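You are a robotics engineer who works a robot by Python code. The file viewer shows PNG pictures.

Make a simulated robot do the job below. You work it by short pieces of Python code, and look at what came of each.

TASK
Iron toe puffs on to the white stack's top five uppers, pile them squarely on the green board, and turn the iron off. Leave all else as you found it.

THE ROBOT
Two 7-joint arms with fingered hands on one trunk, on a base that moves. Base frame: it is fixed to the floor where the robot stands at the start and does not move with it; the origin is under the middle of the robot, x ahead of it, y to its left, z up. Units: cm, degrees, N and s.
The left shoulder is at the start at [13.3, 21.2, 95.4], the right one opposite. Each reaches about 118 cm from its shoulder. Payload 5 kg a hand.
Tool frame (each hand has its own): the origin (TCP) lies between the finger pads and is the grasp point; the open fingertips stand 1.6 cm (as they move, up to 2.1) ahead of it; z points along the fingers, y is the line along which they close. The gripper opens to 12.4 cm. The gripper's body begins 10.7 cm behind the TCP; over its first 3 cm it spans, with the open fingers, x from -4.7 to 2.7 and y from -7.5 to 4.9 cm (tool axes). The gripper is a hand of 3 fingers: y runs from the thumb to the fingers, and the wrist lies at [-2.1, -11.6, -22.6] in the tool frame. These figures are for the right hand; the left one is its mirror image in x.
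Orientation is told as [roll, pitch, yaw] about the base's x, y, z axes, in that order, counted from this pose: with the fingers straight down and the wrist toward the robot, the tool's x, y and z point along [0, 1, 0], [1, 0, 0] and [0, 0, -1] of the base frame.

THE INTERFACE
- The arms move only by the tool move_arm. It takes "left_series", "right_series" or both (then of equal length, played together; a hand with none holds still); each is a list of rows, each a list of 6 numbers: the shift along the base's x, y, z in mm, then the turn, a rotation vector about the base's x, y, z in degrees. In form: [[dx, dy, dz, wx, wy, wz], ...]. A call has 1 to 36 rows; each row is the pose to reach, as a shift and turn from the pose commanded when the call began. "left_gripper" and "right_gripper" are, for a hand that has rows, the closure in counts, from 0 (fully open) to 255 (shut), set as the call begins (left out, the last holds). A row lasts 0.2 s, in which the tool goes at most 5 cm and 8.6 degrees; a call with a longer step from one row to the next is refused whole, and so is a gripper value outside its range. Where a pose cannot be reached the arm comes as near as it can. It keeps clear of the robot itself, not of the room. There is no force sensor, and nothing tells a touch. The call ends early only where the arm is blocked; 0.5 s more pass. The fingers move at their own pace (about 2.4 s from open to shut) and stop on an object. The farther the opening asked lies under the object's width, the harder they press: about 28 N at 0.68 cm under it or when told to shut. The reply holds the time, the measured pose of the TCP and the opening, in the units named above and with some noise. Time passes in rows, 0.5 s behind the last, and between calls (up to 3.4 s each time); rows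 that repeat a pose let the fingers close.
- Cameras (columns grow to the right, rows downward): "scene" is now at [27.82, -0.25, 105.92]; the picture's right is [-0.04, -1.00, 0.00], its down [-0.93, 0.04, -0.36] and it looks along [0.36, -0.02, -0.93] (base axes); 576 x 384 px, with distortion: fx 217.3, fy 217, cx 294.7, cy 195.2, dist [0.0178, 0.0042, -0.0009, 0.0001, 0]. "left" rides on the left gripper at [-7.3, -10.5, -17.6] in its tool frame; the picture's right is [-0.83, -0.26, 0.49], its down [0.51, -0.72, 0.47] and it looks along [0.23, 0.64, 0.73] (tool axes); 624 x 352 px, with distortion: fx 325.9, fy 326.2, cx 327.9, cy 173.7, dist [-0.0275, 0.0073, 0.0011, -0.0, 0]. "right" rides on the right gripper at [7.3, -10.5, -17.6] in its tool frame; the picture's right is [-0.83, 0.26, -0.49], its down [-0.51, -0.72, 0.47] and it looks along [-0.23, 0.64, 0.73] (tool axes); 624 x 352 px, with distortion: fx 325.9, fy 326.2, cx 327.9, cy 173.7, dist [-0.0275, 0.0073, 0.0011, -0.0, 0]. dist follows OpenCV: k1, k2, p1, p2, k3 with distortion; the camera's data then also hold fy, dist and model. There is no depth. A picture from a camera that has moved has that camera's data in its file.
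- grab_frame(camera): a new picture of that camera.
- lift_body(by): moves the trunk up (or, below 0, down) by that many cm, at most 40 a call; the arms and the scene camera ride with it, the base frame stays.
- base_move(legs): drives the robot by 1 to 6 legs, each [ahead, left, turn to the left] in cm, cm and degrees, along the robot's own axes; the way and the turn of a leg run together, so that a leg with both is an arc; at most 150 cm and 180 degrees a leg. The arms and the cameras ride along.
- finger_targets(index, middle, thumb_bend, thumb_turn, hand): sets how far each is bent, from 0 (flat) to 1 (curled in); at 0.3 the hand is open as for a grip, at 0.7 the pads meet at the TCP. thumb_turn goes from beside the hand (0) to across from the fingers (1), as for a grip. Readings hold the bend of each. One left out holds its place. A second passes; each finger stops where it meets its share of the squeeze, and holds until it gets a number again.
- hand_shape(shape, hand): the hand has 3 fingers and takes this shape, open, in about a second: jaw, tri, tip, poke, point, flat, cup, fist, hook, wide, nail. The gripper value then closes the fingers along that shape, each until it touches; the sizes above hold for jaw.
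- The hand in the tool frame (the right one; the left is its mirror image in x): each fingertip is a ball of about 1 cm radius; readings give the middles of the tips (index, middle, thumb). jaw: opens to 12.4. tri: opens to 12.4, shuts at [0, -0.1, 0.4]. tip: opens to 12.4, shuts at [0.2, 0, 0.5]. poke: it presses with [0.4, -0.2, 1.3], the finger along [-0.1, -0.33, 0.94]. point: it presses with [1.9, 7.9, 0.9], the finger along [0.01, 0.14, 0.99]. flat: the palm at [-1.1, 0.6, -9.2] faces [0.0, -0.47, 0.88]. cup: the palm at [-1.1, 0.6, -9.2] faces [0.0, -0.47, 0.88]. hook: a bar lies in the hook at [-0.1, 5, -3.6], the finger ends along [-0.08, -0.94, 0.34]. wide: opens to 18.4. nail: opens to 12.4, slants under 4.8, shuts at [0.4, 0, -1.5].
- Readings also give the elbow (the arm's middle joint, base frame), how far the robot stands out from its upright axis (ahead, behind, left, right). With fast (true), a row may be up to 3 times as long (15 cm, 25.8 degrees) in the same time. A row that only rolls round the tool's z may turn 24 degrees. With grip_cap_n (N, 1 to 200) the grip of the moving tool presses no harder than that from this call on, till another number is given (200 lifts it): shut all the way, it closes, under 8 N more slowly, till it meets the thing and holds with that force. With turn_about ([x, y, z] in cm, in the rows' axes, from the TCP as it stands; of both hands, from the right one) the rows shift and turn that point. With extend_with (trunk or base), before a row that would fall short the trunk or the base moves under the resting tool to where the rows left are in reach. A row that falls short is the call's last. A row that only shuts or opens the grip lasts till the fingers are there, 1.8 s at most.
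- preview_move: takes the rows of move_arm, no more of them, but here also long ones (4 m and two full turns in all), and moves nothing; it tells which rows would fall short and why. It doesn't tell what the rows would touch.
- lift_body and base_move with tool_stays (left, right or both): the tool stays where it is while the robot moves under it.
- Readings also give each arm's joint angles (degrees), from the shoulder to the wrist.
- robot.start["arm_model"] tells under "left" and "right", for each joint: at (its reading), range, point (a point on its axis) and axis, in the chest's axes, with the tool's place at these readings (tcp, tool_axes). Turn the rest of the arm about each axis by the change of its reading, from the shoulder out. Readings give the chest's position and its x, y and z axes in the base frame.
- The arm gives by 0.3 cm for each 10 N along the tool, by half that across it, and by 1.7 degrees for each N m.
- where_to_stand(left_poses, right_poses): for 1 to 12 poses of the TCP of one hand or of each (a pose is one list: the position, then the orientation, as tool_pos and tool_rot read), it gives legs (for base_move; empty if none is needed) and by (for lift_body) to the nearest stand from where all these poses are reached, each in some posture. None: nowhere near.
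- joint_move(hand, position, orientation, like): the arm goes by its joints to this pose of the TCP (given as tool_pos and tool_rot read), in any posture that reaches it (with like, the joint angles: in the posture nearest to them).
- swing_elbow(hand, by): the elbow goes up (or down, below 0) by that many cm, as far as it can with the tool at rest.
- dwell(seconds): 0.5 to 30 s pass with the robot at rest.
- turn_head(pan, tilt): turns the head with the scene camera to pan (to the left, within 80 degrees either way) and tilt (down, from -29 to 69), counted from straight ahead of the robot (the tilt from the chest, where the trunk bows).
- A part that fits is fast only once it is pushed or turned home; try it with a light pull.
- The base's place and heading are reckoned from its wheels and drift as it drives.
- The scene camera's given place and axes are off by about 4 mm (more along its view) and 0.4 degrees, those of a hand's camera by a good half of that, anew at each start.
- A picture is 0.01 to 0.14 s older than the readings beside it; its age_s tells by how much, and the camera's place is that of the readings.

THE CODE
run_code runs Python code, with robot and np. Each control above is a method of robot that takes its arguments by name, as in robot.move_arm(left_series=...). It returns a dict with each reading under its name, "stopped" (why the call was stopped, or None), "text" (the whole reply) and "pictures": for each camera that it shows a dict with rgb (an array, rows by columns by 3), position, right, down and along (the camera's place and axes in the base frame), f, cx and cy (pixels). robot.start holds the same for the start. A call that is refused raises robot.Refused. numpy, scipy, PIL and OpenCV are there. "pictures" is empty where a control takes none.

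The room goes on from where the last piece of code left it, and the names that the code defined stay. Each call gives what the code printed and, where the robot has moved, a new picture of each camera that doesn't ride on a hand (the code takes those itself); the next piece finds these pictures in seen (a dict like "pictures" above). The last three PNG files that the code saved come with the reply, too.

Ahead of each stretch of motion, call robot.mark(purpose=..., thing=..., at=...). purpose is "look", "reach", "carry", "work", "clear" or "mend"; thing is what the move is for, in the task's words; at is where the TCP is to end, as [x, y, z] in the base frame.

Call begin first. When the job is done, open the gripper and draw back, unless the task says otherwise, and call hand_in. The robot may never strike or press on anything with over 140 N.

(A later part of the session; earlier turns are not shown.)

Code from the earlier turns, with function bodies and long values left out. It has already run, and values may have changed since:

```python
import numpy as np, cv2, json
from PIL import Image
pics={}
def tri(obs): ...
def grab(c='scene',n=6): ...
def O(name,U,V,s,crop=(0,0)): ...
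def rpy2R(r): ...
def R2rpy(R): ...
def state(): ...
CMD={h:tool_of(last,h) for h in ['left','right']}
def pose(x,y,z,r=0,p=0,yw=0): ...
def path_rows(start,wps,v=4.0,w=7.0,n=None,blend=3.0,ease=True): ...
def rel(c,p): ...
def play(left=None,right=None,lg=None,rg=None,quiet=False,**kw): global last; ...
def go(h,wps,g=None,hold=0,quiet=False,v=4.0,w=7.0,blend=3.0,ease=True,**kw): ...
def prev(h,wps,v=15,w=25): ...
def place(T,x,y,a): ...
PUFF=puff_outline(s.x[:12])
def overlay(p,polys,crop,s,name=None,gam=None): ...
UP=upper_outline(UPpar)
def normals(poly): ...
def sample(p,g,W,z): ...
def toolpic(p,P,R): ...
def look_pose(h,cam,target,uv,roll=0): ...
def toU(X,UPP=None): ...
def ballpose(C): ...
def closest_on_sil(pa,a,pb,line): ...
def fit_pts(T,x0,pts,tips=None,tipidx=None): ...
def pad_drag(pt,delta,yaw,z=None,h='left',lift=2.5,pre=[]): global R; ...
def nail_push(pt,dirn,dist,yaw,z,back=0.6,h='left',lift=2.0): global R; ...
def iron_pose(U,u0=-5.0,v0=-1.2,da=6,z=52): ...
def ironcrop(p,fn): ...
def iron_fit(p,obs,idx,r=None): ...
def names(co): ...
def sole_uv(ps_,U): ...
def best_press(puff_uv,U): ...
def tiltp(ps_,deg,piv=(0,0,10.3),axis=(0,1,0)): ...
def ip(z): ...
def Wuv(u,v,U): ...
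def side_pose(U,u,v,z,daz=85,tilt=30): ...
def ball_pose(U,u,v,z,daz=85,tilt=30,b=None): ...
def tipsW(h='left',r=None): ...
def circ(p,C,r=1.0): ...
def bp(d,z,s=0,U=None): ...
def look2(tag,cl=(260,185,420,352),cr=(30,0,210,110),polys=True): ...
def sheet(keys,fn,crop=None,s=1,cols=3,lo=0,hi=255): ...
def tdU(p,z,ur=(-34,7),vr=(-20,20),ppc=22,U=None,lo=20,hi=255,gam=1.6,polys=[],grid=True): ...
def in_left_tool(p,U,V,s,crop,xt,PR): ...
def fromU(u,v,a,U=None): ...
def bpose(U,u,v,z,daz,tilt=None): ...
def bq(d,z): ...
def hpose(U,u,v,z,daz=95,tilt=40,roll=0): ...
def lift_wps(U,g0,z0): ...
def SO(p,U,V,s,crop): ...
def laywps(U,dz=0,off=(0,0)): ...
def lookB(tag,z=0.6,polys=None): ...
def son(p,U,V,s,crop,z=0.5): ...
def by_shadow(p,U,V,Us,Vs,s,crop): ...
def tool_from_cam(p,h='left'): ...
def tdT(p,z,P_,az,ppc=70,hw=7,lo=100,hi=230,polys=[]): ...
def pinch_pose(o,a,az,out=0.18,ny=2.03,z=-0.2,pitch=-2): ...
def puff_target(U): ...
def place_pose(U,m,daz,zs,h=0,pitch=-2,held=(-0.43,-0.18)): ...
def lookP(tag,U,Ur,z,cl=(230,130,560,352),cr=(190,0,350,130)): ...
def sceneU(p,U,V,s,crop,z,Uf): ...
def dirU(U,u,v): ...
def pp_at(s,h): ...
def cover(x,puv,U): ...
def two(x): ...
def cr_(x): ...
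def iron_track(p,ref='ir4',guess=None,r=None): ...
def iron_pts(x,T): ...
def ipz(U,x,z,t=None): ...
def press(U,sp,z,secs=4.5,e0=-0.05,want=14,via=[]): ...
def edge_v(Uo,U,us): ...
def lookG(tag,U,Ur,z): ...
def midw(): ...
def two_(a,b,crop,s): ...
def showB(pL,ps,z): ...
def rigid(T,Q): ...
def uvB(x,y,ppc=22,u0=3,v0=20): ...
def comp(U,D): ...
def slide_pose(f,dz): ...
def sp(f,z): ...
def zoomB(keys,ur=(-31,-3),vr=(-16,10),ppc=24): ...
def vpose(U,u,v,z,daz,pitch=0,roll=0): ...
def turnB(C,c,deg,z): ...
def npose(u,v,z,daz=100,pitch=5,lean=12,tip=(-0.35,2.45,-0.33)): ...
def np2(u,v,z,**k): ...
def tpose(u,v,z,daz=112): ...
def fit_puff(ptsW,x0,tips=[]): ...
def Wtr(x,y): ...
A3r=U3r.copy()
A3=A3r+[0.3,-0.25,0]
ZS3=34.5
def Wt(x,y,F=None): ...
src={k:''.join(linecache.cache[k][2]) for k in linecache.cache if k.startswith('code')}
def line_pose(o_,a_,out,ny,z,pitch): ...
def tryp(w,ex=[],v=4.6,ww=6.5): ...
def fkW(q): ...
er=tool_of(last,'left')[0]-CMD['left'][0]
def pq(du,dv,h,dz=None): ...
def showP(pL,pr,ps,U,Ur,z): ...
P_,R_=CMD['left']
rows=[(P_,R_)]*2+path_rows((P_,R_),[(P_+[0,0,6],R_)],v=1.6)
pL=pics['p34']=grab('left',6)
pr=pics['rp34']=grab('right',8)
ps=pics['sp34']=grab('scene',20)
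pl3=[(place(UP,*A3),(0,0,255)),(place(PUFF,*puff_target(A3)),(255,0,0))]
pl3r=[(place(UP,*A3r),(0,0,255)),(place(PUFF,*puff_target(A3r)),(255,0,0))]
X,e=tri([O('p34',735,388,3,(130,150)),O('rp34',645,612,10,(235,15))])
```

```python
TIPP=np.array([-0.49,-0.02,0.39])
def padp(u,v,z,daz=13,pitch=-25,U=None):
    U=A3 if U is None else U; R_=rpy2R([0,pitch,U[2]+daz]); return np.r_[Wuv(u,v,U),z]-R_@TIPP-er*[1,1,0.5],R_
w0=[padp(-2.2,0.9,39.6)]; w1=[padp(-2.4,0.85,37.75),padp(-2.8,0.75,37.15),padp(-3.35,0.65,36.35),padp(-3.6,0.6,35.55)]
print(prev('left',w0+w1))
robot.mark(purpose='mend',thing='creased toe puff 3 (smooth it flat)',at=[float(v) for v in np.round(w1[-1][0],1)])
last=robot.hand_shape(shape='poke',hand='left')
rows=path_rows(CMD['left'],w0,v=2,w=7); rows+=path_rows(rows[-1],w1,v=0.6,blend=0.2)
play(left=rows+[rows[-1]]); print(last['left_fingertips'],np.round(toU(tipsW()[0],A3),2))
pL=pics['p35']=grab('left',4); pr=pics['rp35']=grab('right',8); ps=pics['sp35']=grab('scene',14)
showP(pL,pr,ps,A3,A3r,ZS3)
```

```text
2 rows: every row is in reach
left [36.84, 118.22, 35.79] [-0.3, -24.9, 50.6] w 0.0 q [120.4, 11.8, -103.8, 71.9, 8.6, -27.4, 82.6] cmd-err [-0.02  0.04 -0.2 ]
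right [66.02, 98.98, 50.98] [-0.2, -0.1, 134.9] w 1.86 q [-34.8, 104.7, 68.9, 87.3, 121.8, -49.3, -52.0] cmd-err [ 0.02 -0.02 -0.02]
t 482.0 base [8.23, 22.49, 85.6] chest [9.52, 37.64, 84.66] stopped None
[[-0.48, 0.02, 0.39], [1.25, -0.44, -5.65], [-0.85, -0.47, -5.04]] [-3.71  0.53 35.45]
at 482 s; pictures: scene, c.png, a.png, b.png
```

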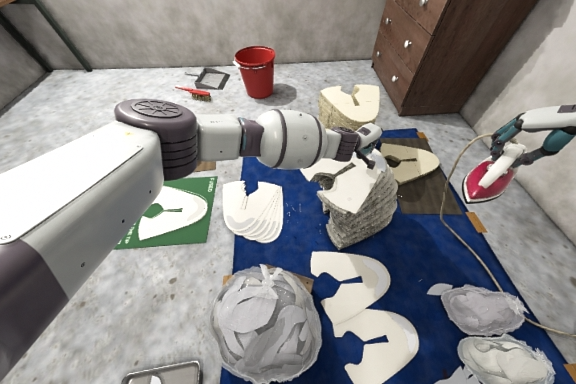

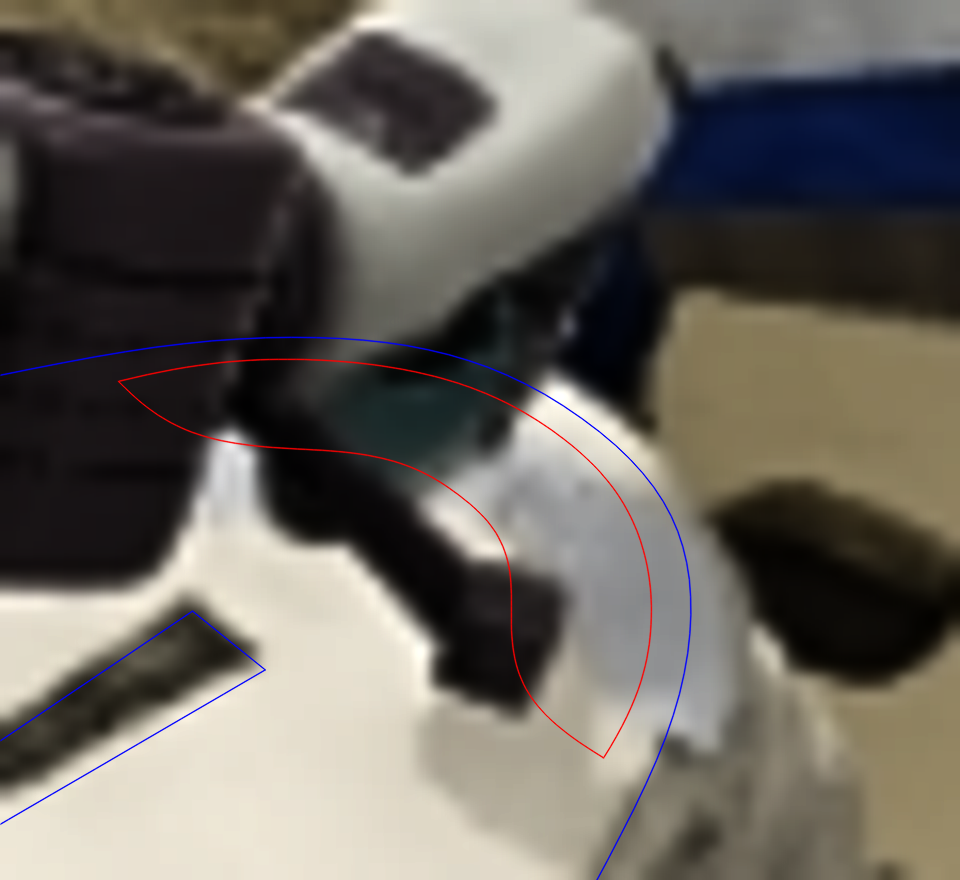

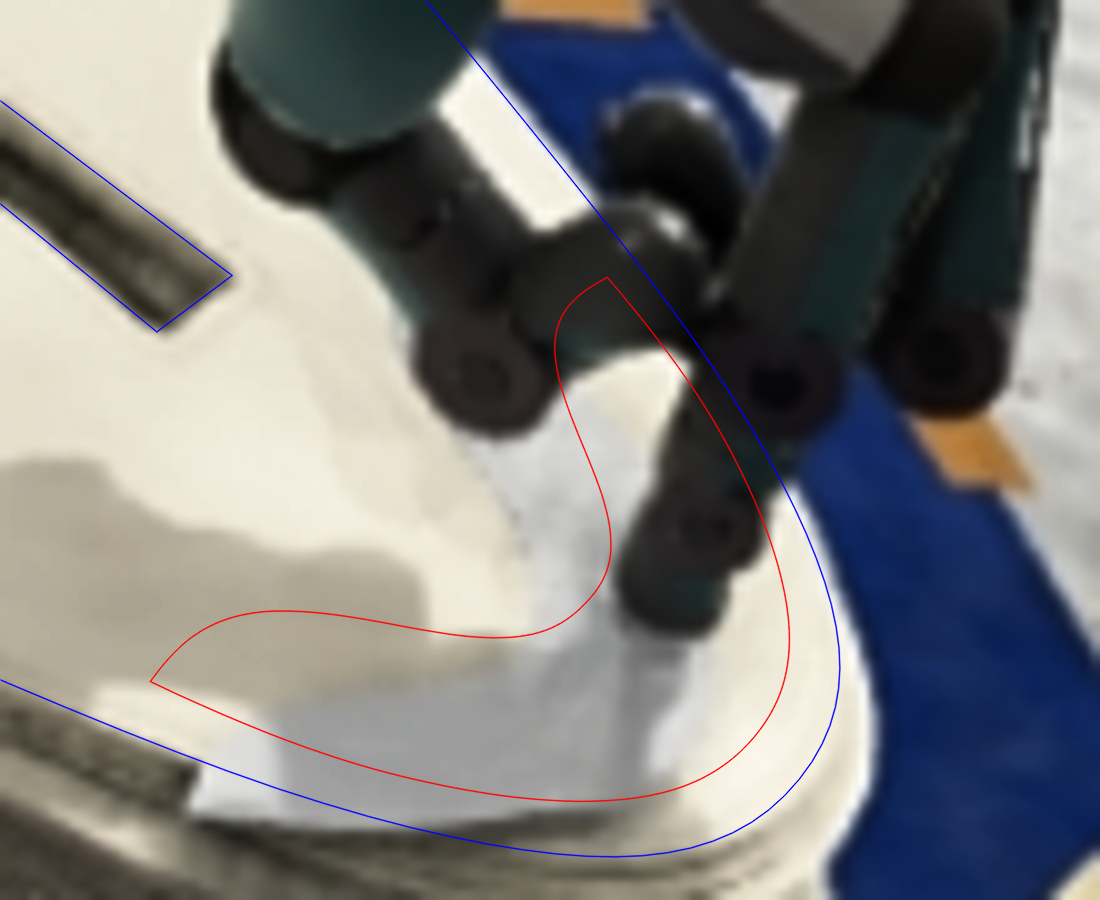

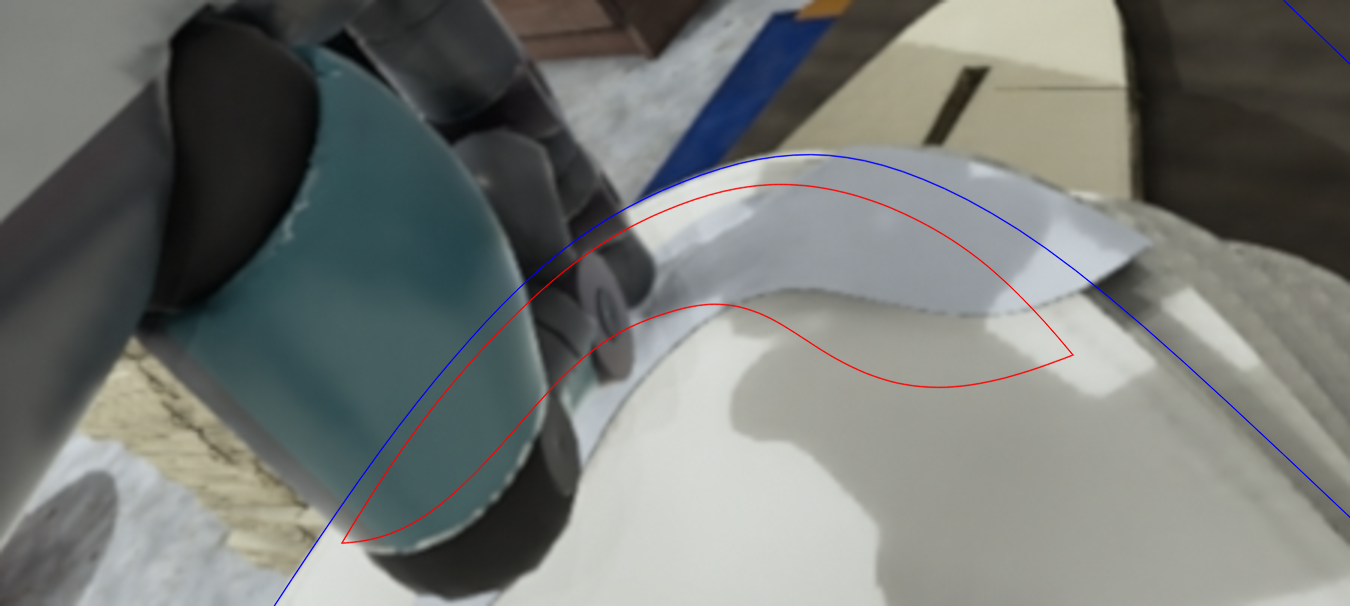

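```python
pics['p35']=grab('left',10); pics['rp35']=grab('right',12)
def tdP(kl,kr,U,Ur,z,extra=[]):
    pl=lambda U_:[(place(UP,*U_),(0,0,255)),(place(PUFF,*puff_target(U_)),(255,0,0))]+[(place(PUFF,*comp(U_,e_)),(0,170,0)) for e_ in extra]
    Image.fromarray(np.hstack([tdU(pics[kl],z+0.1,ur=(-13,3),vr=(-12,10),ppc=40,U=U,polys=pl(U),lo=60,hi=230,gam=1.2),tdU(pics[kr],z+0.1,ur=(-13,3),vr=(-12,10),ppc=40,U=Ur,polys=pl(Ur),lo=90,hi=255,gam=2.2)])).save('a.png')
tdP('p35','rp35',A3,A3r,ZS3)
```

```text
at 482 s; pictures: a.png
```

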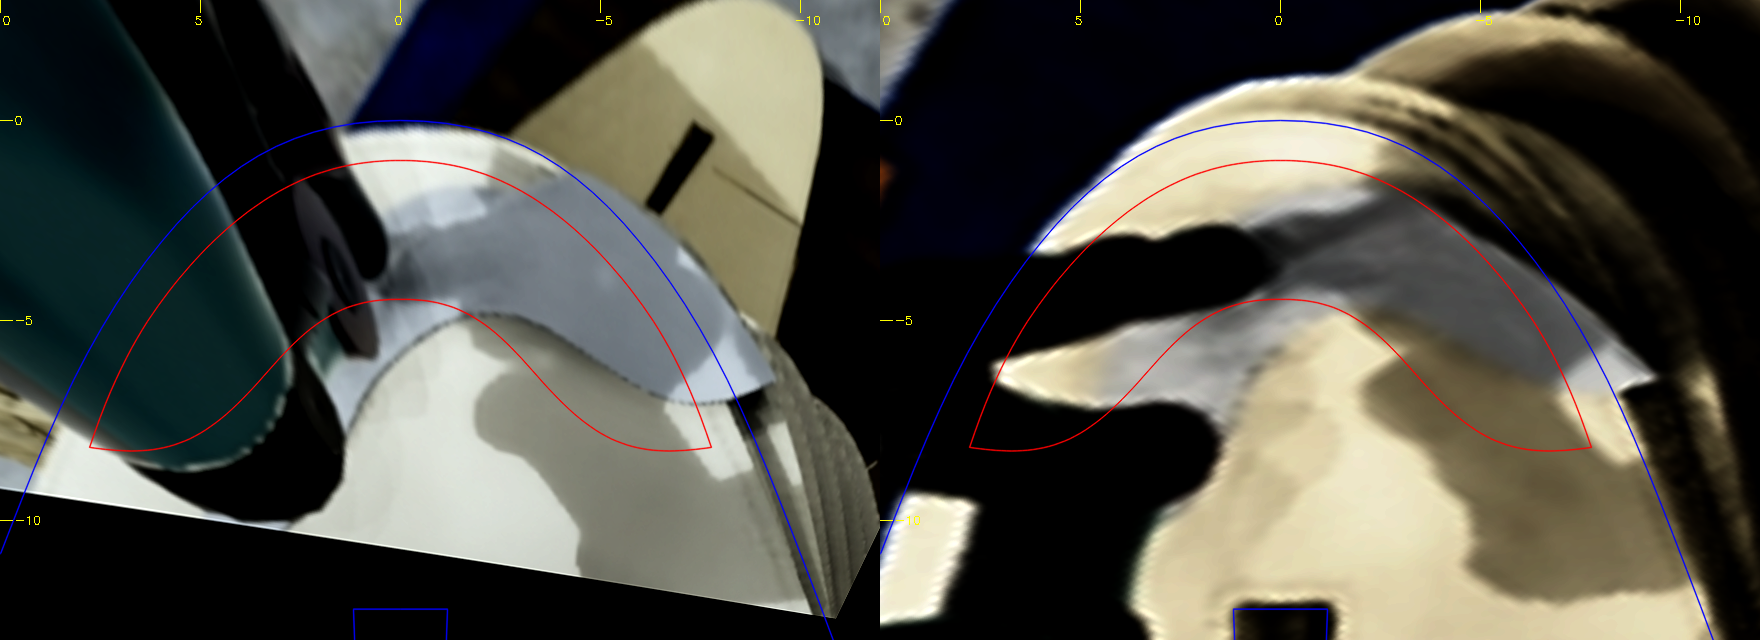

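```python
def uvP(x,y): return (3-y/40,10-x/40)
pc,res=fit_puff([Wuv(*uvP(*q),A3) for q in [(500,314),(440,328),(380,370),(350,420),(560,335),(640,388),(700,404),(430,190),(680,247),(735,305)]],puff_target(A3)+[0,0,15],[(Wuv(*uvP(775,380),A3),-1)])
print(np.round(toU(pc[:2],A3),2),round(pc[2]-A3[2],1),res); padT=toU(tipsW()[0],pc)[:2]; print('pad in template',padT)
go('left',[padp(-3.6,0.6,35.65),padp(-2.2,1.6,35.65,daz=-4)],v=0.3,w=3,blend=0.05); print(np.round(toU(tipsW()[0],A3),2))
pics['p36']=grab('left',8); pics['rp36']=grab('right',10); tdP('p36','rp36',A3,A3r,ZS3)
```

```text
[-1.8  -0.22] 16.4 [0.1  0.01 0.06 0.07 0.02 0.13 0.09 0.08 0.28 0.11 0.07 0.32]
pad in template [-1.62  1.26]
left [37.47, 120.13, 36.02] [0.2, -25.0, 33.7] w 0.0 q [125.8, 8.8, -113.3, 61.0, 15.1, -2.3, 77.5] cmd-err [ 0.04  0.17 -0.07]
right [66.02, 98.98, 50.98] [-0.2, -0.1, 134.9] w 1.87 q [-34.8, 104.7, 68.9, 87.3, 121.7, -49.3, -52.0] cmd-err [ 0.02 -0.02 -0.02]
t 484.1 base [8.23, 22.49, 85.6] chest [9.52, 37.65, 84.66] stopped None
[-2.18  1.59 35.67]
at 484 s; pictures: scene, a.png
```

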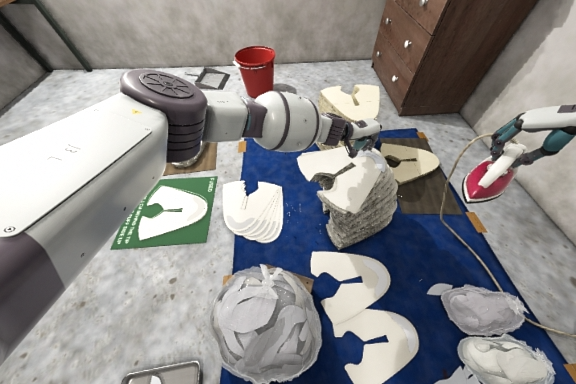

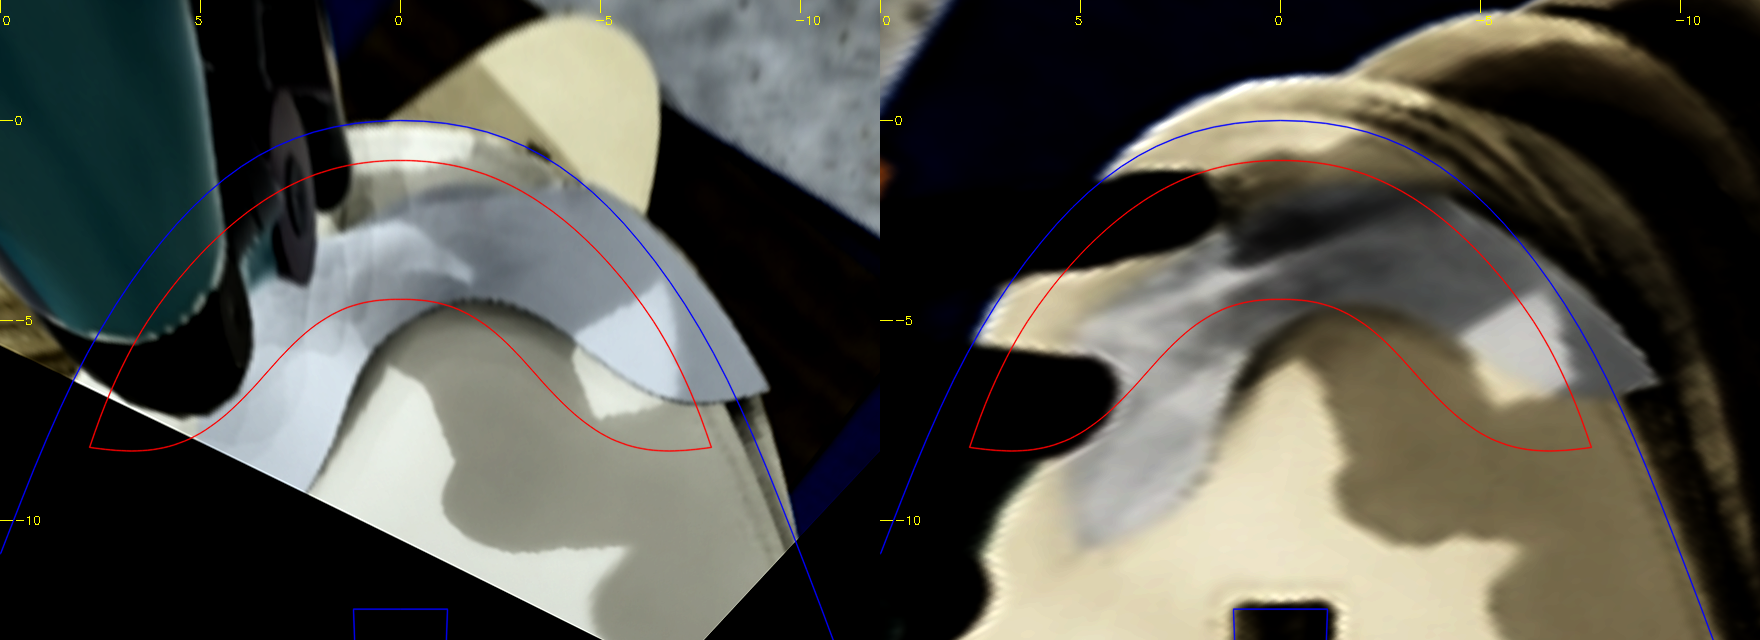

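```python
print(src['code74'][850:]); 
for n in range(75,81):
    k='code%d'%n
    if k in src and 'nail_push' in src[k]: print('###',k,src[k][:1200])
pc,res=fit_puff([Wuv(*uvP(*q),A3) for q in [(480,299),(420,314),(370,365),(340,440),(310,490),(560,325),(640,388),(700,404),(430,190),(680,252),(735,325)]],pc,[(Wuv(*uvP(770,388),A3),-1),(Wuv(*uvP(1082-880,550),A3),1)])
print(np.round(toU(pc[:2],A3),2),round(pc[2]-A3[2],1),res)
```

```text
-dirn*0.6,lift])],v=1.2,blend=0.1)
    play(**{h:r1+r2+[r2[-1]]+r3},quiet=True)
A=np.array([[-7.1,5.9]]); a0=place(A,*PC)[0]; a1=place(A,*PT)[0]; print(a0,a1,toU(a0),toU(a1))
nail_push(a0,a1-a0,np.linalg.norm(a1-a0),22,35.95); brief(last)
shot('right','r47',pl[1:],crop=(170,60,330,210),s=8,n=4); shot('left','l47',pl[1:],crop=(290,110,560,352),s=5,n=4,fn='b.png');

[-1.67 -0.23] 15.7 [ 0.38  0.37  0.09  0.19  0.17  0.19  0.15  0.12  0.2   0.16  0.21 -0.11  0.45 -0.17 -0.33]
at 484 s; pictures: none, as the robot has not moved
```

```python
Ew=Wuv(-7.4,1.3,A3); Et_=toU(Ew,pc)[:2]; PT3=puff_target(A3)
arc=[toU(Wuv(*Et_,pc+(PT3-pc)*f),A3)[:2] for f in (0,0.5,1.0)]; print(np.round(arc,2))
dzn=62; fn_=np.array([np.cos(np.radians(dzn)),np.sin(np.radians(dzn))]); zb=ZS3+1.0
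def nl(p,z): return padp(*(np.array(p)-fn_*0.5),z,daz=dzn)
st=arc[0]-fn_*0.7
r1=path_rows(CMD['left'],[padp(-3,1.5,38.3,daz=5),nl(st,zb+2.6),nl(st,zb+0.6)],v=2,w=7.5,blend=0.8)
r2=path_rows(r1[-1],[nl(st,zb)],v=0.4); r2+=path_rows(r2[-1],[nl(a_,zb) for a_ in arc],v=0.45,blend=0.2)
t=robot.preview_move(left_series=[rel(CMD['left'],p) for p in r1+r2])['text']; print(len(r1+r2),t[:200]); assert t.startswith('every')
robot.mark(purpose='mend',thing='toe puff 3 (push it square on the toe)',at=[float(v) for v in np.round(r2[-1][0],1)])
play(left=r1+r2); print(np.round(toU(tipsW()[0],A3),2))
pics['p37']=grab('left',8); pics['rp37']=grab('right',10); tdP('p37','rp37',A3,A3r,ZS3)
```

```text
[[-7.4   1.3 ]
 [-6.8   2.18]
 [-6.1   3.02]]
24 every row is in reach
left fingertips at the last pose, as now bent (base frame): [[33.9, 118.1, 35.5], [32.7, 114.8, 40.8], [34.7, 115.4, 40.2]]
left [33.6, 117.69, 35.8] [0.1, -24.8, 99.6] w 0.0 q [114.4, 1.3, -96.7, 69.0, 6.8, -79.7, 100.8] cmd-err [ 0.1   0.03 -0.14]
right [66.02, 98.99, 50.97] [-0.2, -0.1, 134.9] w 1.87 q [-34.7, 104.6, 68.9, 87.4, 121.7, -49.5, -51.9] cmd-err [ 0.02 -0.01 -0.03]
t 489.1 base [8.23, 22.49, 85.6] chest [9.43, 37.65, 84.43] stopped None
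[-6.37  2.45 35.45]
at 489 s; pictures: scene, a.png
```

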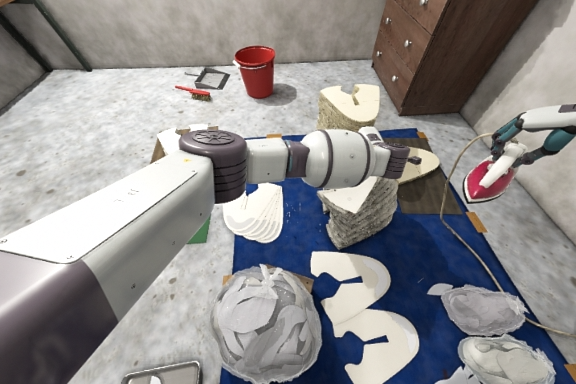

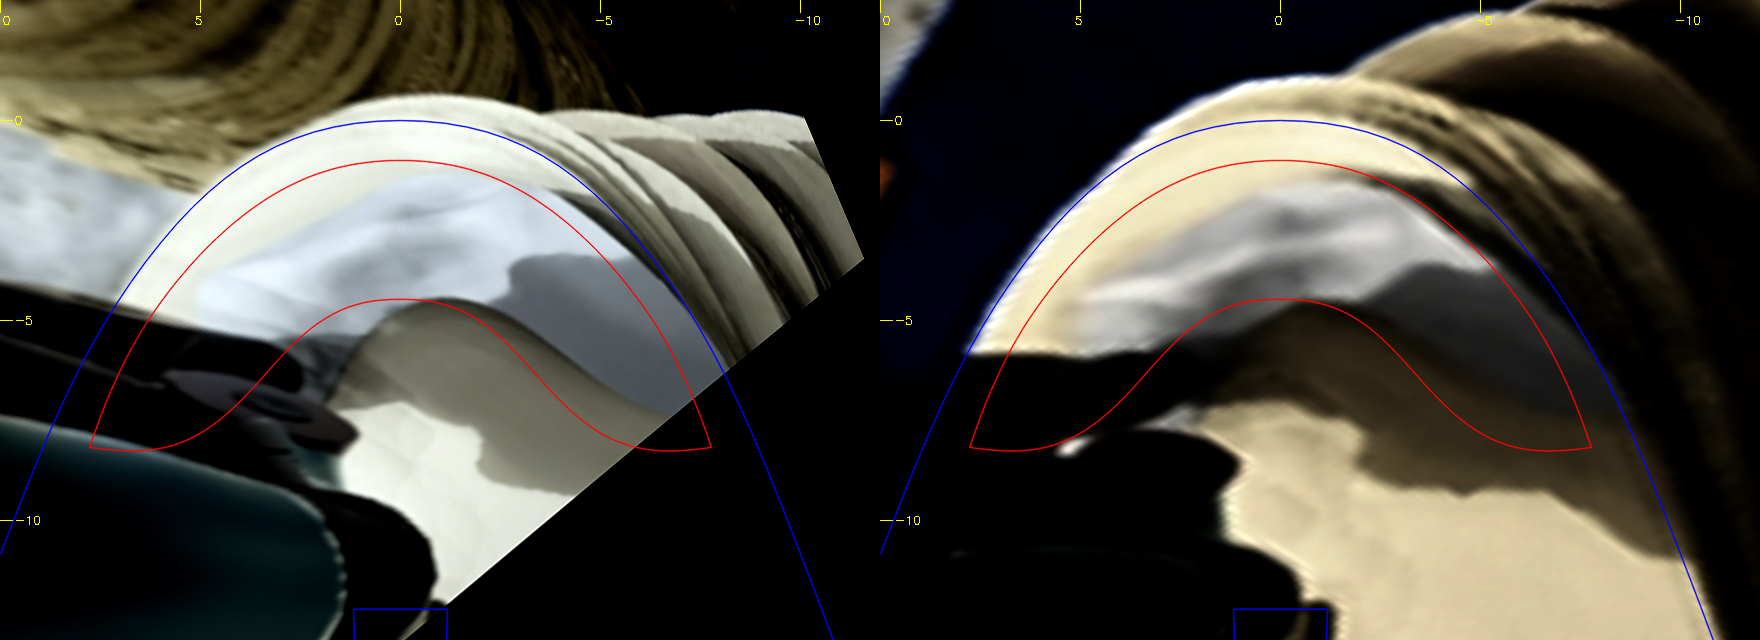

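```python
pc=comp(A3,np.array([-1.45,0.15,11.]))
Ew=Wuv(-7.2,1.85,A3); Et_=toU(Ew,pc)[:2]
arc=[toU(Wuv(*Et_,pc+(PT3-pc)*f),A3)[:2] for f in (0,0.5,1.0)]; print(np.round(arc,2))
st=arc[0]-fn_*0.8; zb=ZS3+0.72
r1=path_rows(CMD['left'],[nl(np.array([-6.1,3.0]),zb+1.6),nl(st,zb+1.4),nl(st,zb)],v=0.9,blend=0.4)
play(left=r1+[r1[-1]]); print(np.round(toU(tipsW()[0],A3),2))
pics['p38']=grab('left',6); pics['rp38']=grab('right',8); tdP('p38','rp38',A3,A3r,ZS3,extra=[np.array([-1.45,0.15,11.])])
overlay(pics['rp38'],[],(250,25,330,95),12,'b.png',gam=1.0)
```

```text
[[-7.2   1.85]
 [-6.79  2.32]
 [-6.32  2.77]]
left [33.53, 115.32, 35.6] [0.0, -24.9, 99.6] w 0.0 q [114.1, 2.1, -97.7, 72.7, 6.5, -82.4, 102.3] cmd-err [ 0.06  0.05 -0.06]
right [66.02, 98.98, 50.97] [-0.2, -0.1, 134.9] w 1.87 q [-34.8, 104.6, 68.9, 87.3, 121.7, -49.4, -52.0] cmd-err [ 0.02 -0.02 -0.03]
t 491.1 base [8.23, 22.49, 85.6] chest [9.56, 37.66, 84.48] stopped None
[-7.88  0.62 35.25]
at 491 s; pictures: scene, a.png, b.png
```

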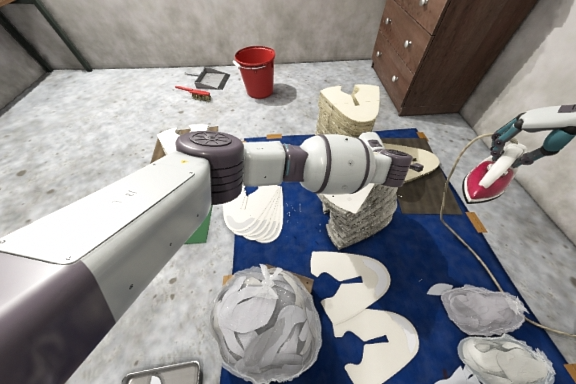

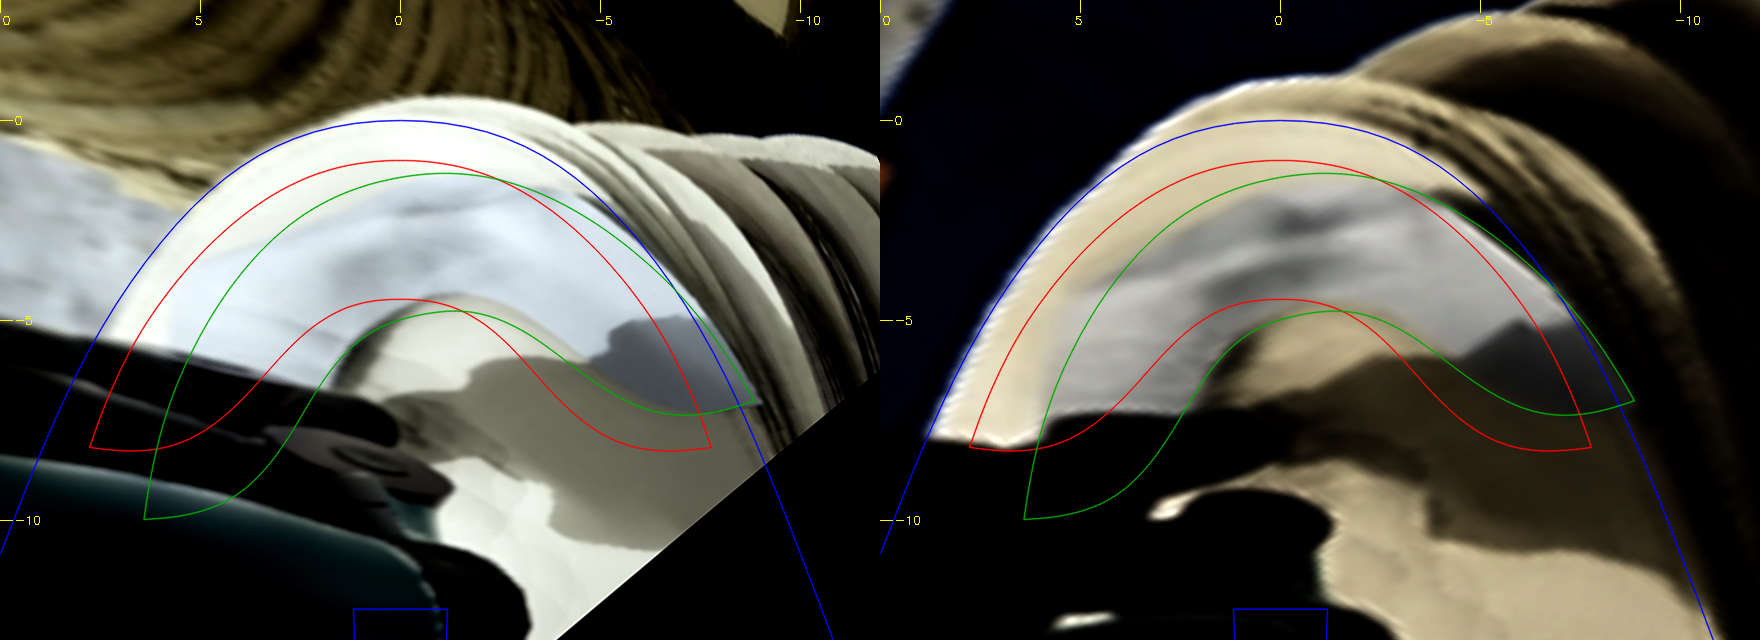

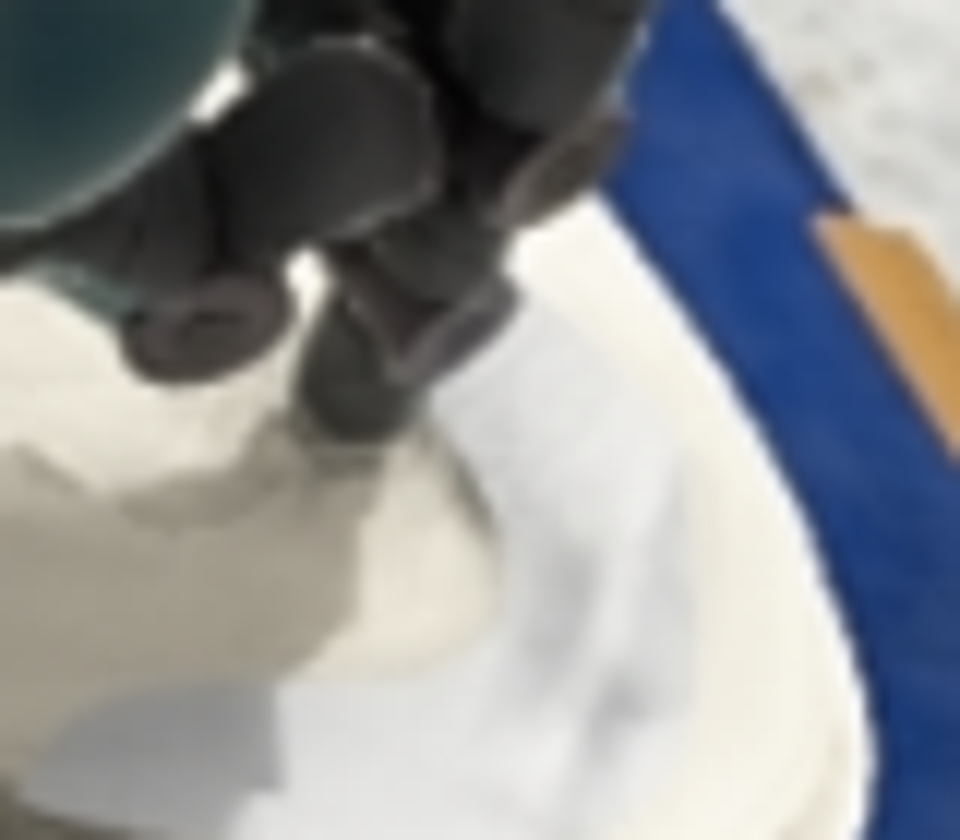

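```python
r2=path_rows(CMD['left'],[nl(arc[0],zb-0.03),nl(arc[1],zb-0.03),nl(arc[2]+[0.05,0.15],zb-0.03)],v=0.4,blend=0.2)
play(left=r2); print(np.round(toU(tipsW()[0],A3),2))
pics['p39']=grab('left',6); pics['rp39']=grab('right',8); tdP('p39','rp39',A3,A3r,ZS3,extra=[np.array([-1.45,0.15,11.])])
overlay(pics['rp39'],[],(250,25,330,95),12,'b.png',gam=1.0)
```

```text
left [33.56, 117.59, 35.44] [0.1, -24.9, 99.6] w 0.0 q [114.1, 1.2, -96.8, 68.8, 6.6, -79.5, 101.0] cmd-err [ 0.14  0.12 -0.19]
right [66.02, 98.98, 50.99] [-0.2, -0.1, 134.9] w 1.87 q [-34.8, 104.6, 68.9, 87.3, 121.7, -49.4, -52.0] cmd-err [ 0.02 -0.02 -0.01]
t 493.0 base [8.23, 22.49, 85.6] chest [9.56, 37.66, 84.49] stopped None
[-6.62  2.49 35.07]
at 493 s; pictures: scene, a.png, b.png
```

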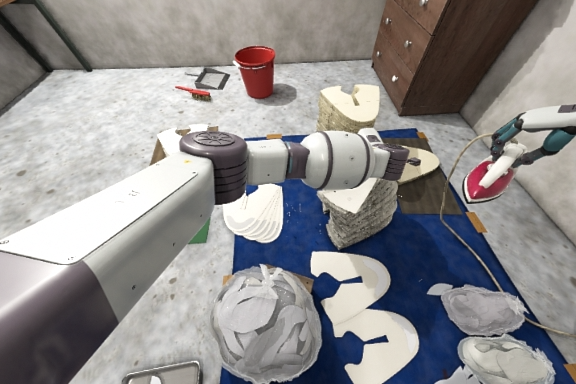

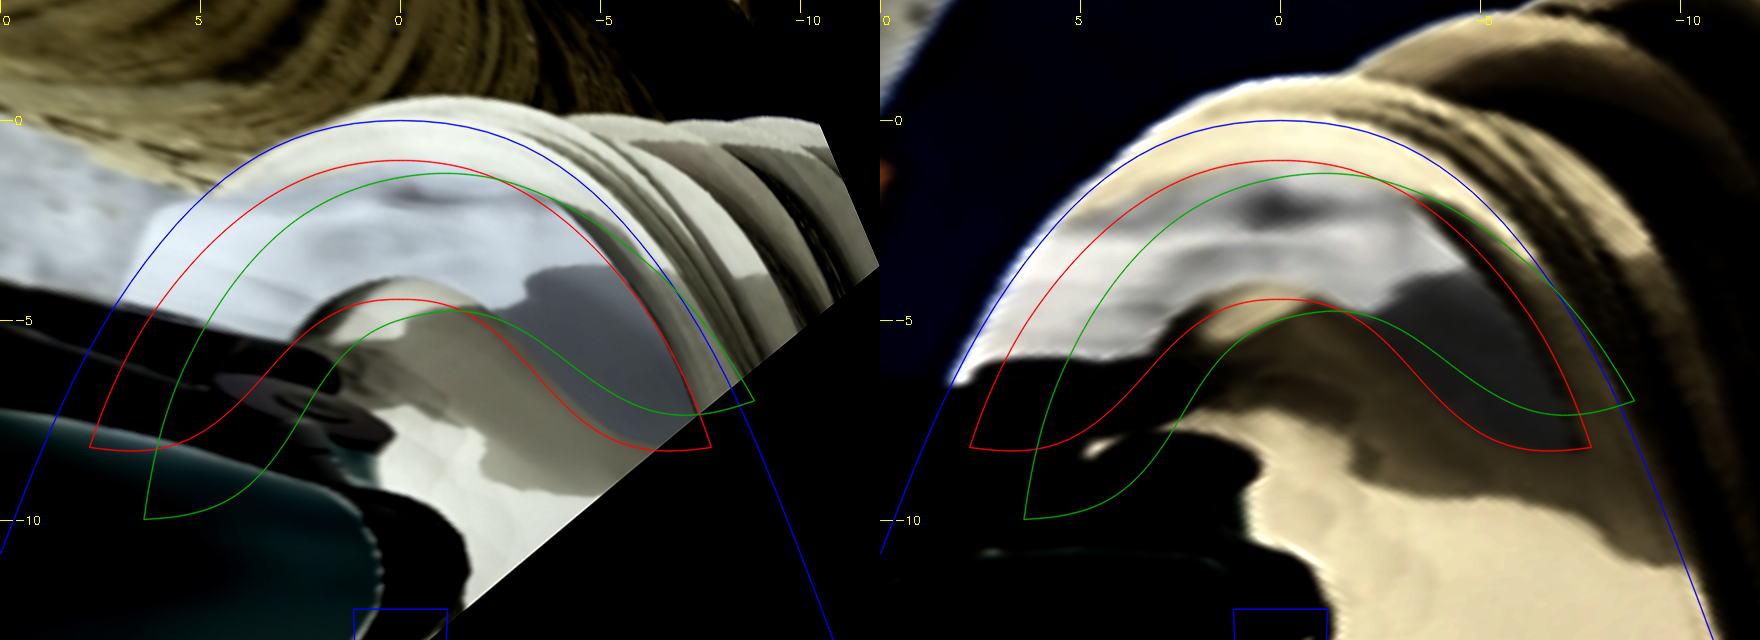

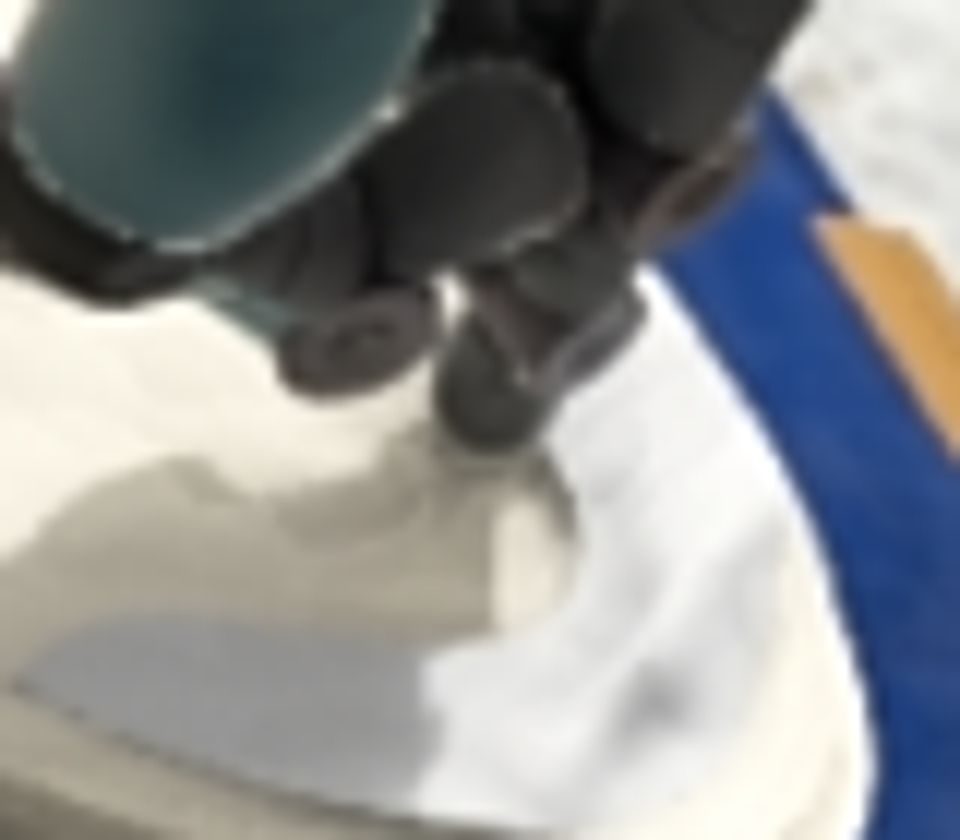

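```python
import linecache
ks=[k for k in linecache.cache if k.startswith('code')]
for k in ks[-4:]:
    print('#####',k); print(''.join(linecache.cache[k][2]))
print(len(ks))
print(CMD['left'][0],R2rpy(CMD['left'][1]),er,fn_,dzn)
```

```text
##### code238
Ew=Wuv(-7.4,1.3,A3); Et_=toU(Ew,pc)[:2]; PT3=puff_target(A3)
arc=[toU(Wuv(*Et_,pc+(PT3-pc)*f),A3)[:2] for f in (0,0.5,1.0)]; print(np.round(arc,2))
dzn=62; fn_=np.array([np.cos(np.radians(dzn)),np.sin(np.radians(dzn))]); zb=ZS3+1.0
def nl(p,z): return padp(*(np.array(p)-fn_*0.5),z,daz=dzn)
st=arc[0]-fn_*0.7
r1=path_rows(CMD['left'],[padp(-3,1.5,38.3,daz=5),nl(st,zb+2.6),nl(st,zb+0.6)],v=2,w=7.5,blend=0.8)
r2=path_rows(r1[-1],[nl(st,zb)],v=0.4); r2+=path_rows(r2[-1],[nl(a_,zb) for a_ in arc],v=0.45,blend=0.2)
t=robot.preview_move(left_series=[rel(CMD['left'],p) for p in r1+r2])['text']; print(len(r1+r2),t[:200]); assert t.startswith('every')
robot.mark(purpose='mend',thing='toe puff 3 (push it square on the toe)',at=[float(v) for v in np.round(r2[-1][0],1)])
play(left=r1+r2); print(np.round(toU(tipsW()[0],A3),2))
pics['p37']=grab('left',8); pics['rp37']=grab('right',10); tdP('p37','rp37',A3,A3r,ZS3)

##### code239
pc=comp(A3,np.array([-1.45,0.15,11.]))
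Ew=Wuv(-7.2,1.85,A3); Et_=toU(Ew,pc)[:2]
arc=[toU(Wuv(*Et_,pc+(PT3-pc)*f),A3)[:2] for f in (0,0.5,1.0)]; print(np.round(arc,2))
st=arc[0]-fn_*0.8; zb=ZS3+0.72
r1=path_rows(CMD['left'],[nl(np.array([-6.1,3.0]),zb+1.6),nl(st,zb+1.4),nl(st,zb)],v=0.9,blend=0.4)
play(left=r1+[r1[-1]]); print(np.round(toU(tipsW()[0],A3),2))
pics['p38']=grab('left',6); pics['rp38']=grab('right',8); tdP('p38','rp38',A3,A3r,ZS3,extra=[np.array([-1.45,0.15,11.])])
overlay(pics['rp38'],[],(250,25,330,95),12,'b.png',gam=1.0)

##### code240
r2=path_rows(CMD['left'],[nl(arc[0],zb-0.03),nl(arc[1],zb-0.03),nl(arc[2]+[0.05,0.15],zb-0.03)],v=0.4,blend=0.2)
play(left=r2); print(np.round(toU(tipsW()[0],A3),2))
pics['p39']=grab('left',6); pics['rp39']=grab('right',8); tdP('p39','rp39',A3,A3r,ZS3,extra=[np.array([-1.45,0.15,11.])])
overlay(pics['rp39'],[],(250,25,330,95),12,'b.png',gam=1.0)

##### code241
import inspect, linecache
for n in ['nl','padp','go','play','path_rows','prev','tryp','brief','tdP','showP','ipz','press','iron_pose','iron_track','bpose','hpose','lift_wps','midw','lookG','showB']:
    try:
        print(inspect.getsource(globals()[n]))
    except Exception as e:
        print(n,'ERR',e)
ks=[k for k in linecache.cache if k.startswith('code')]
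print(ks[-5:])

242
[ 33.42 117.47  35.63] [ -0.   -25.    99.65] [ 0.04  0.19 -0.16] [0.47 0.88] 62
at 493 s; pictures: none, as the robot has not moved
```

```python
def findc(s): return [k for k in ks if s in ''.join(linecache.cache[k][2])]
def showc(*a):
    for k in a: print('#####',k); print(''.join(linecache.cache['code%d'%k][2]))
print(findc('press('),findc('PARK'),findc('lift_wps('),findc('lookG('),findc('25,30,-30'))
```

```text
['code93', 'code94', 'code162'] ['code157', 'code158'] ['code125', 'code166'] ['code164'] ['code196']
at 493 s; pictures: none, as the robot has not moved
```

```python
P0,Rl=CMD['left']
bk=np.r_[dirU(A3,-fn_)[:2] if False else (Wuv(*(-fn_*0.5),A3)-Wuv(0,0,A3)),0]
w=[(P0+bk+[0,0,0.25],Rl),(P0+bk*1.5+[0,0,2.5],Rl),pose(P0[0]-2.5,P0[1]-2.5,43,0,-20,85)]
rows=path_rows(CMD['left'],w,v=1.8,w=6,blend=0.4)
t=robot.preview_move(left_series=[rel(CMD['left'],p) for p in rows])['text']; print(len(rows),t[:200]); assert t.startswith('every')
robot.mark(purpose='clear',thing='toe puff 3',at=[float(v) for v in np.round(rows[-1][0],1)])
play(left=rows)
pics['p40']=grab('left',8); pics['rp40']=grab('right',10); tdP('p40','rp40',A3,A3r,ZS3)
overlay(pics['rp40'],[],(235,15,345,105),10,'b.png',gam=1.0)
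```

```text
7 every row is in reach
left fingertips at the last pose, as now bent (base frame): [[31.3, 115.2, 42.5], [29.4, 112.8, 48.1], [31.5, 112.9, 47.4]]
left [30.91, 115.07, 42.86] [0.2, -20.0, 85.0] w 0.0 q [120.2, 12.7, -95.2, 86.5, 15.0, -72.6, 90.4] cmd-err [-0.01  0.1  -0.14]
right [66.02, 98.98, 50.97] [-0.2, -0.1, 134.9] w 1.87 q [-34.8, 104.7, 68.9, 87.3, 121.8, -49.3, -52.1] cmd-err [ 0.02 -0.02 -0.03]
t 494.8 base [8.23, 22.49, 85.6] chest [9.48, 37.71, 84.65] stopped None
at 495 s; pictures: scene, a.png, b.png
```

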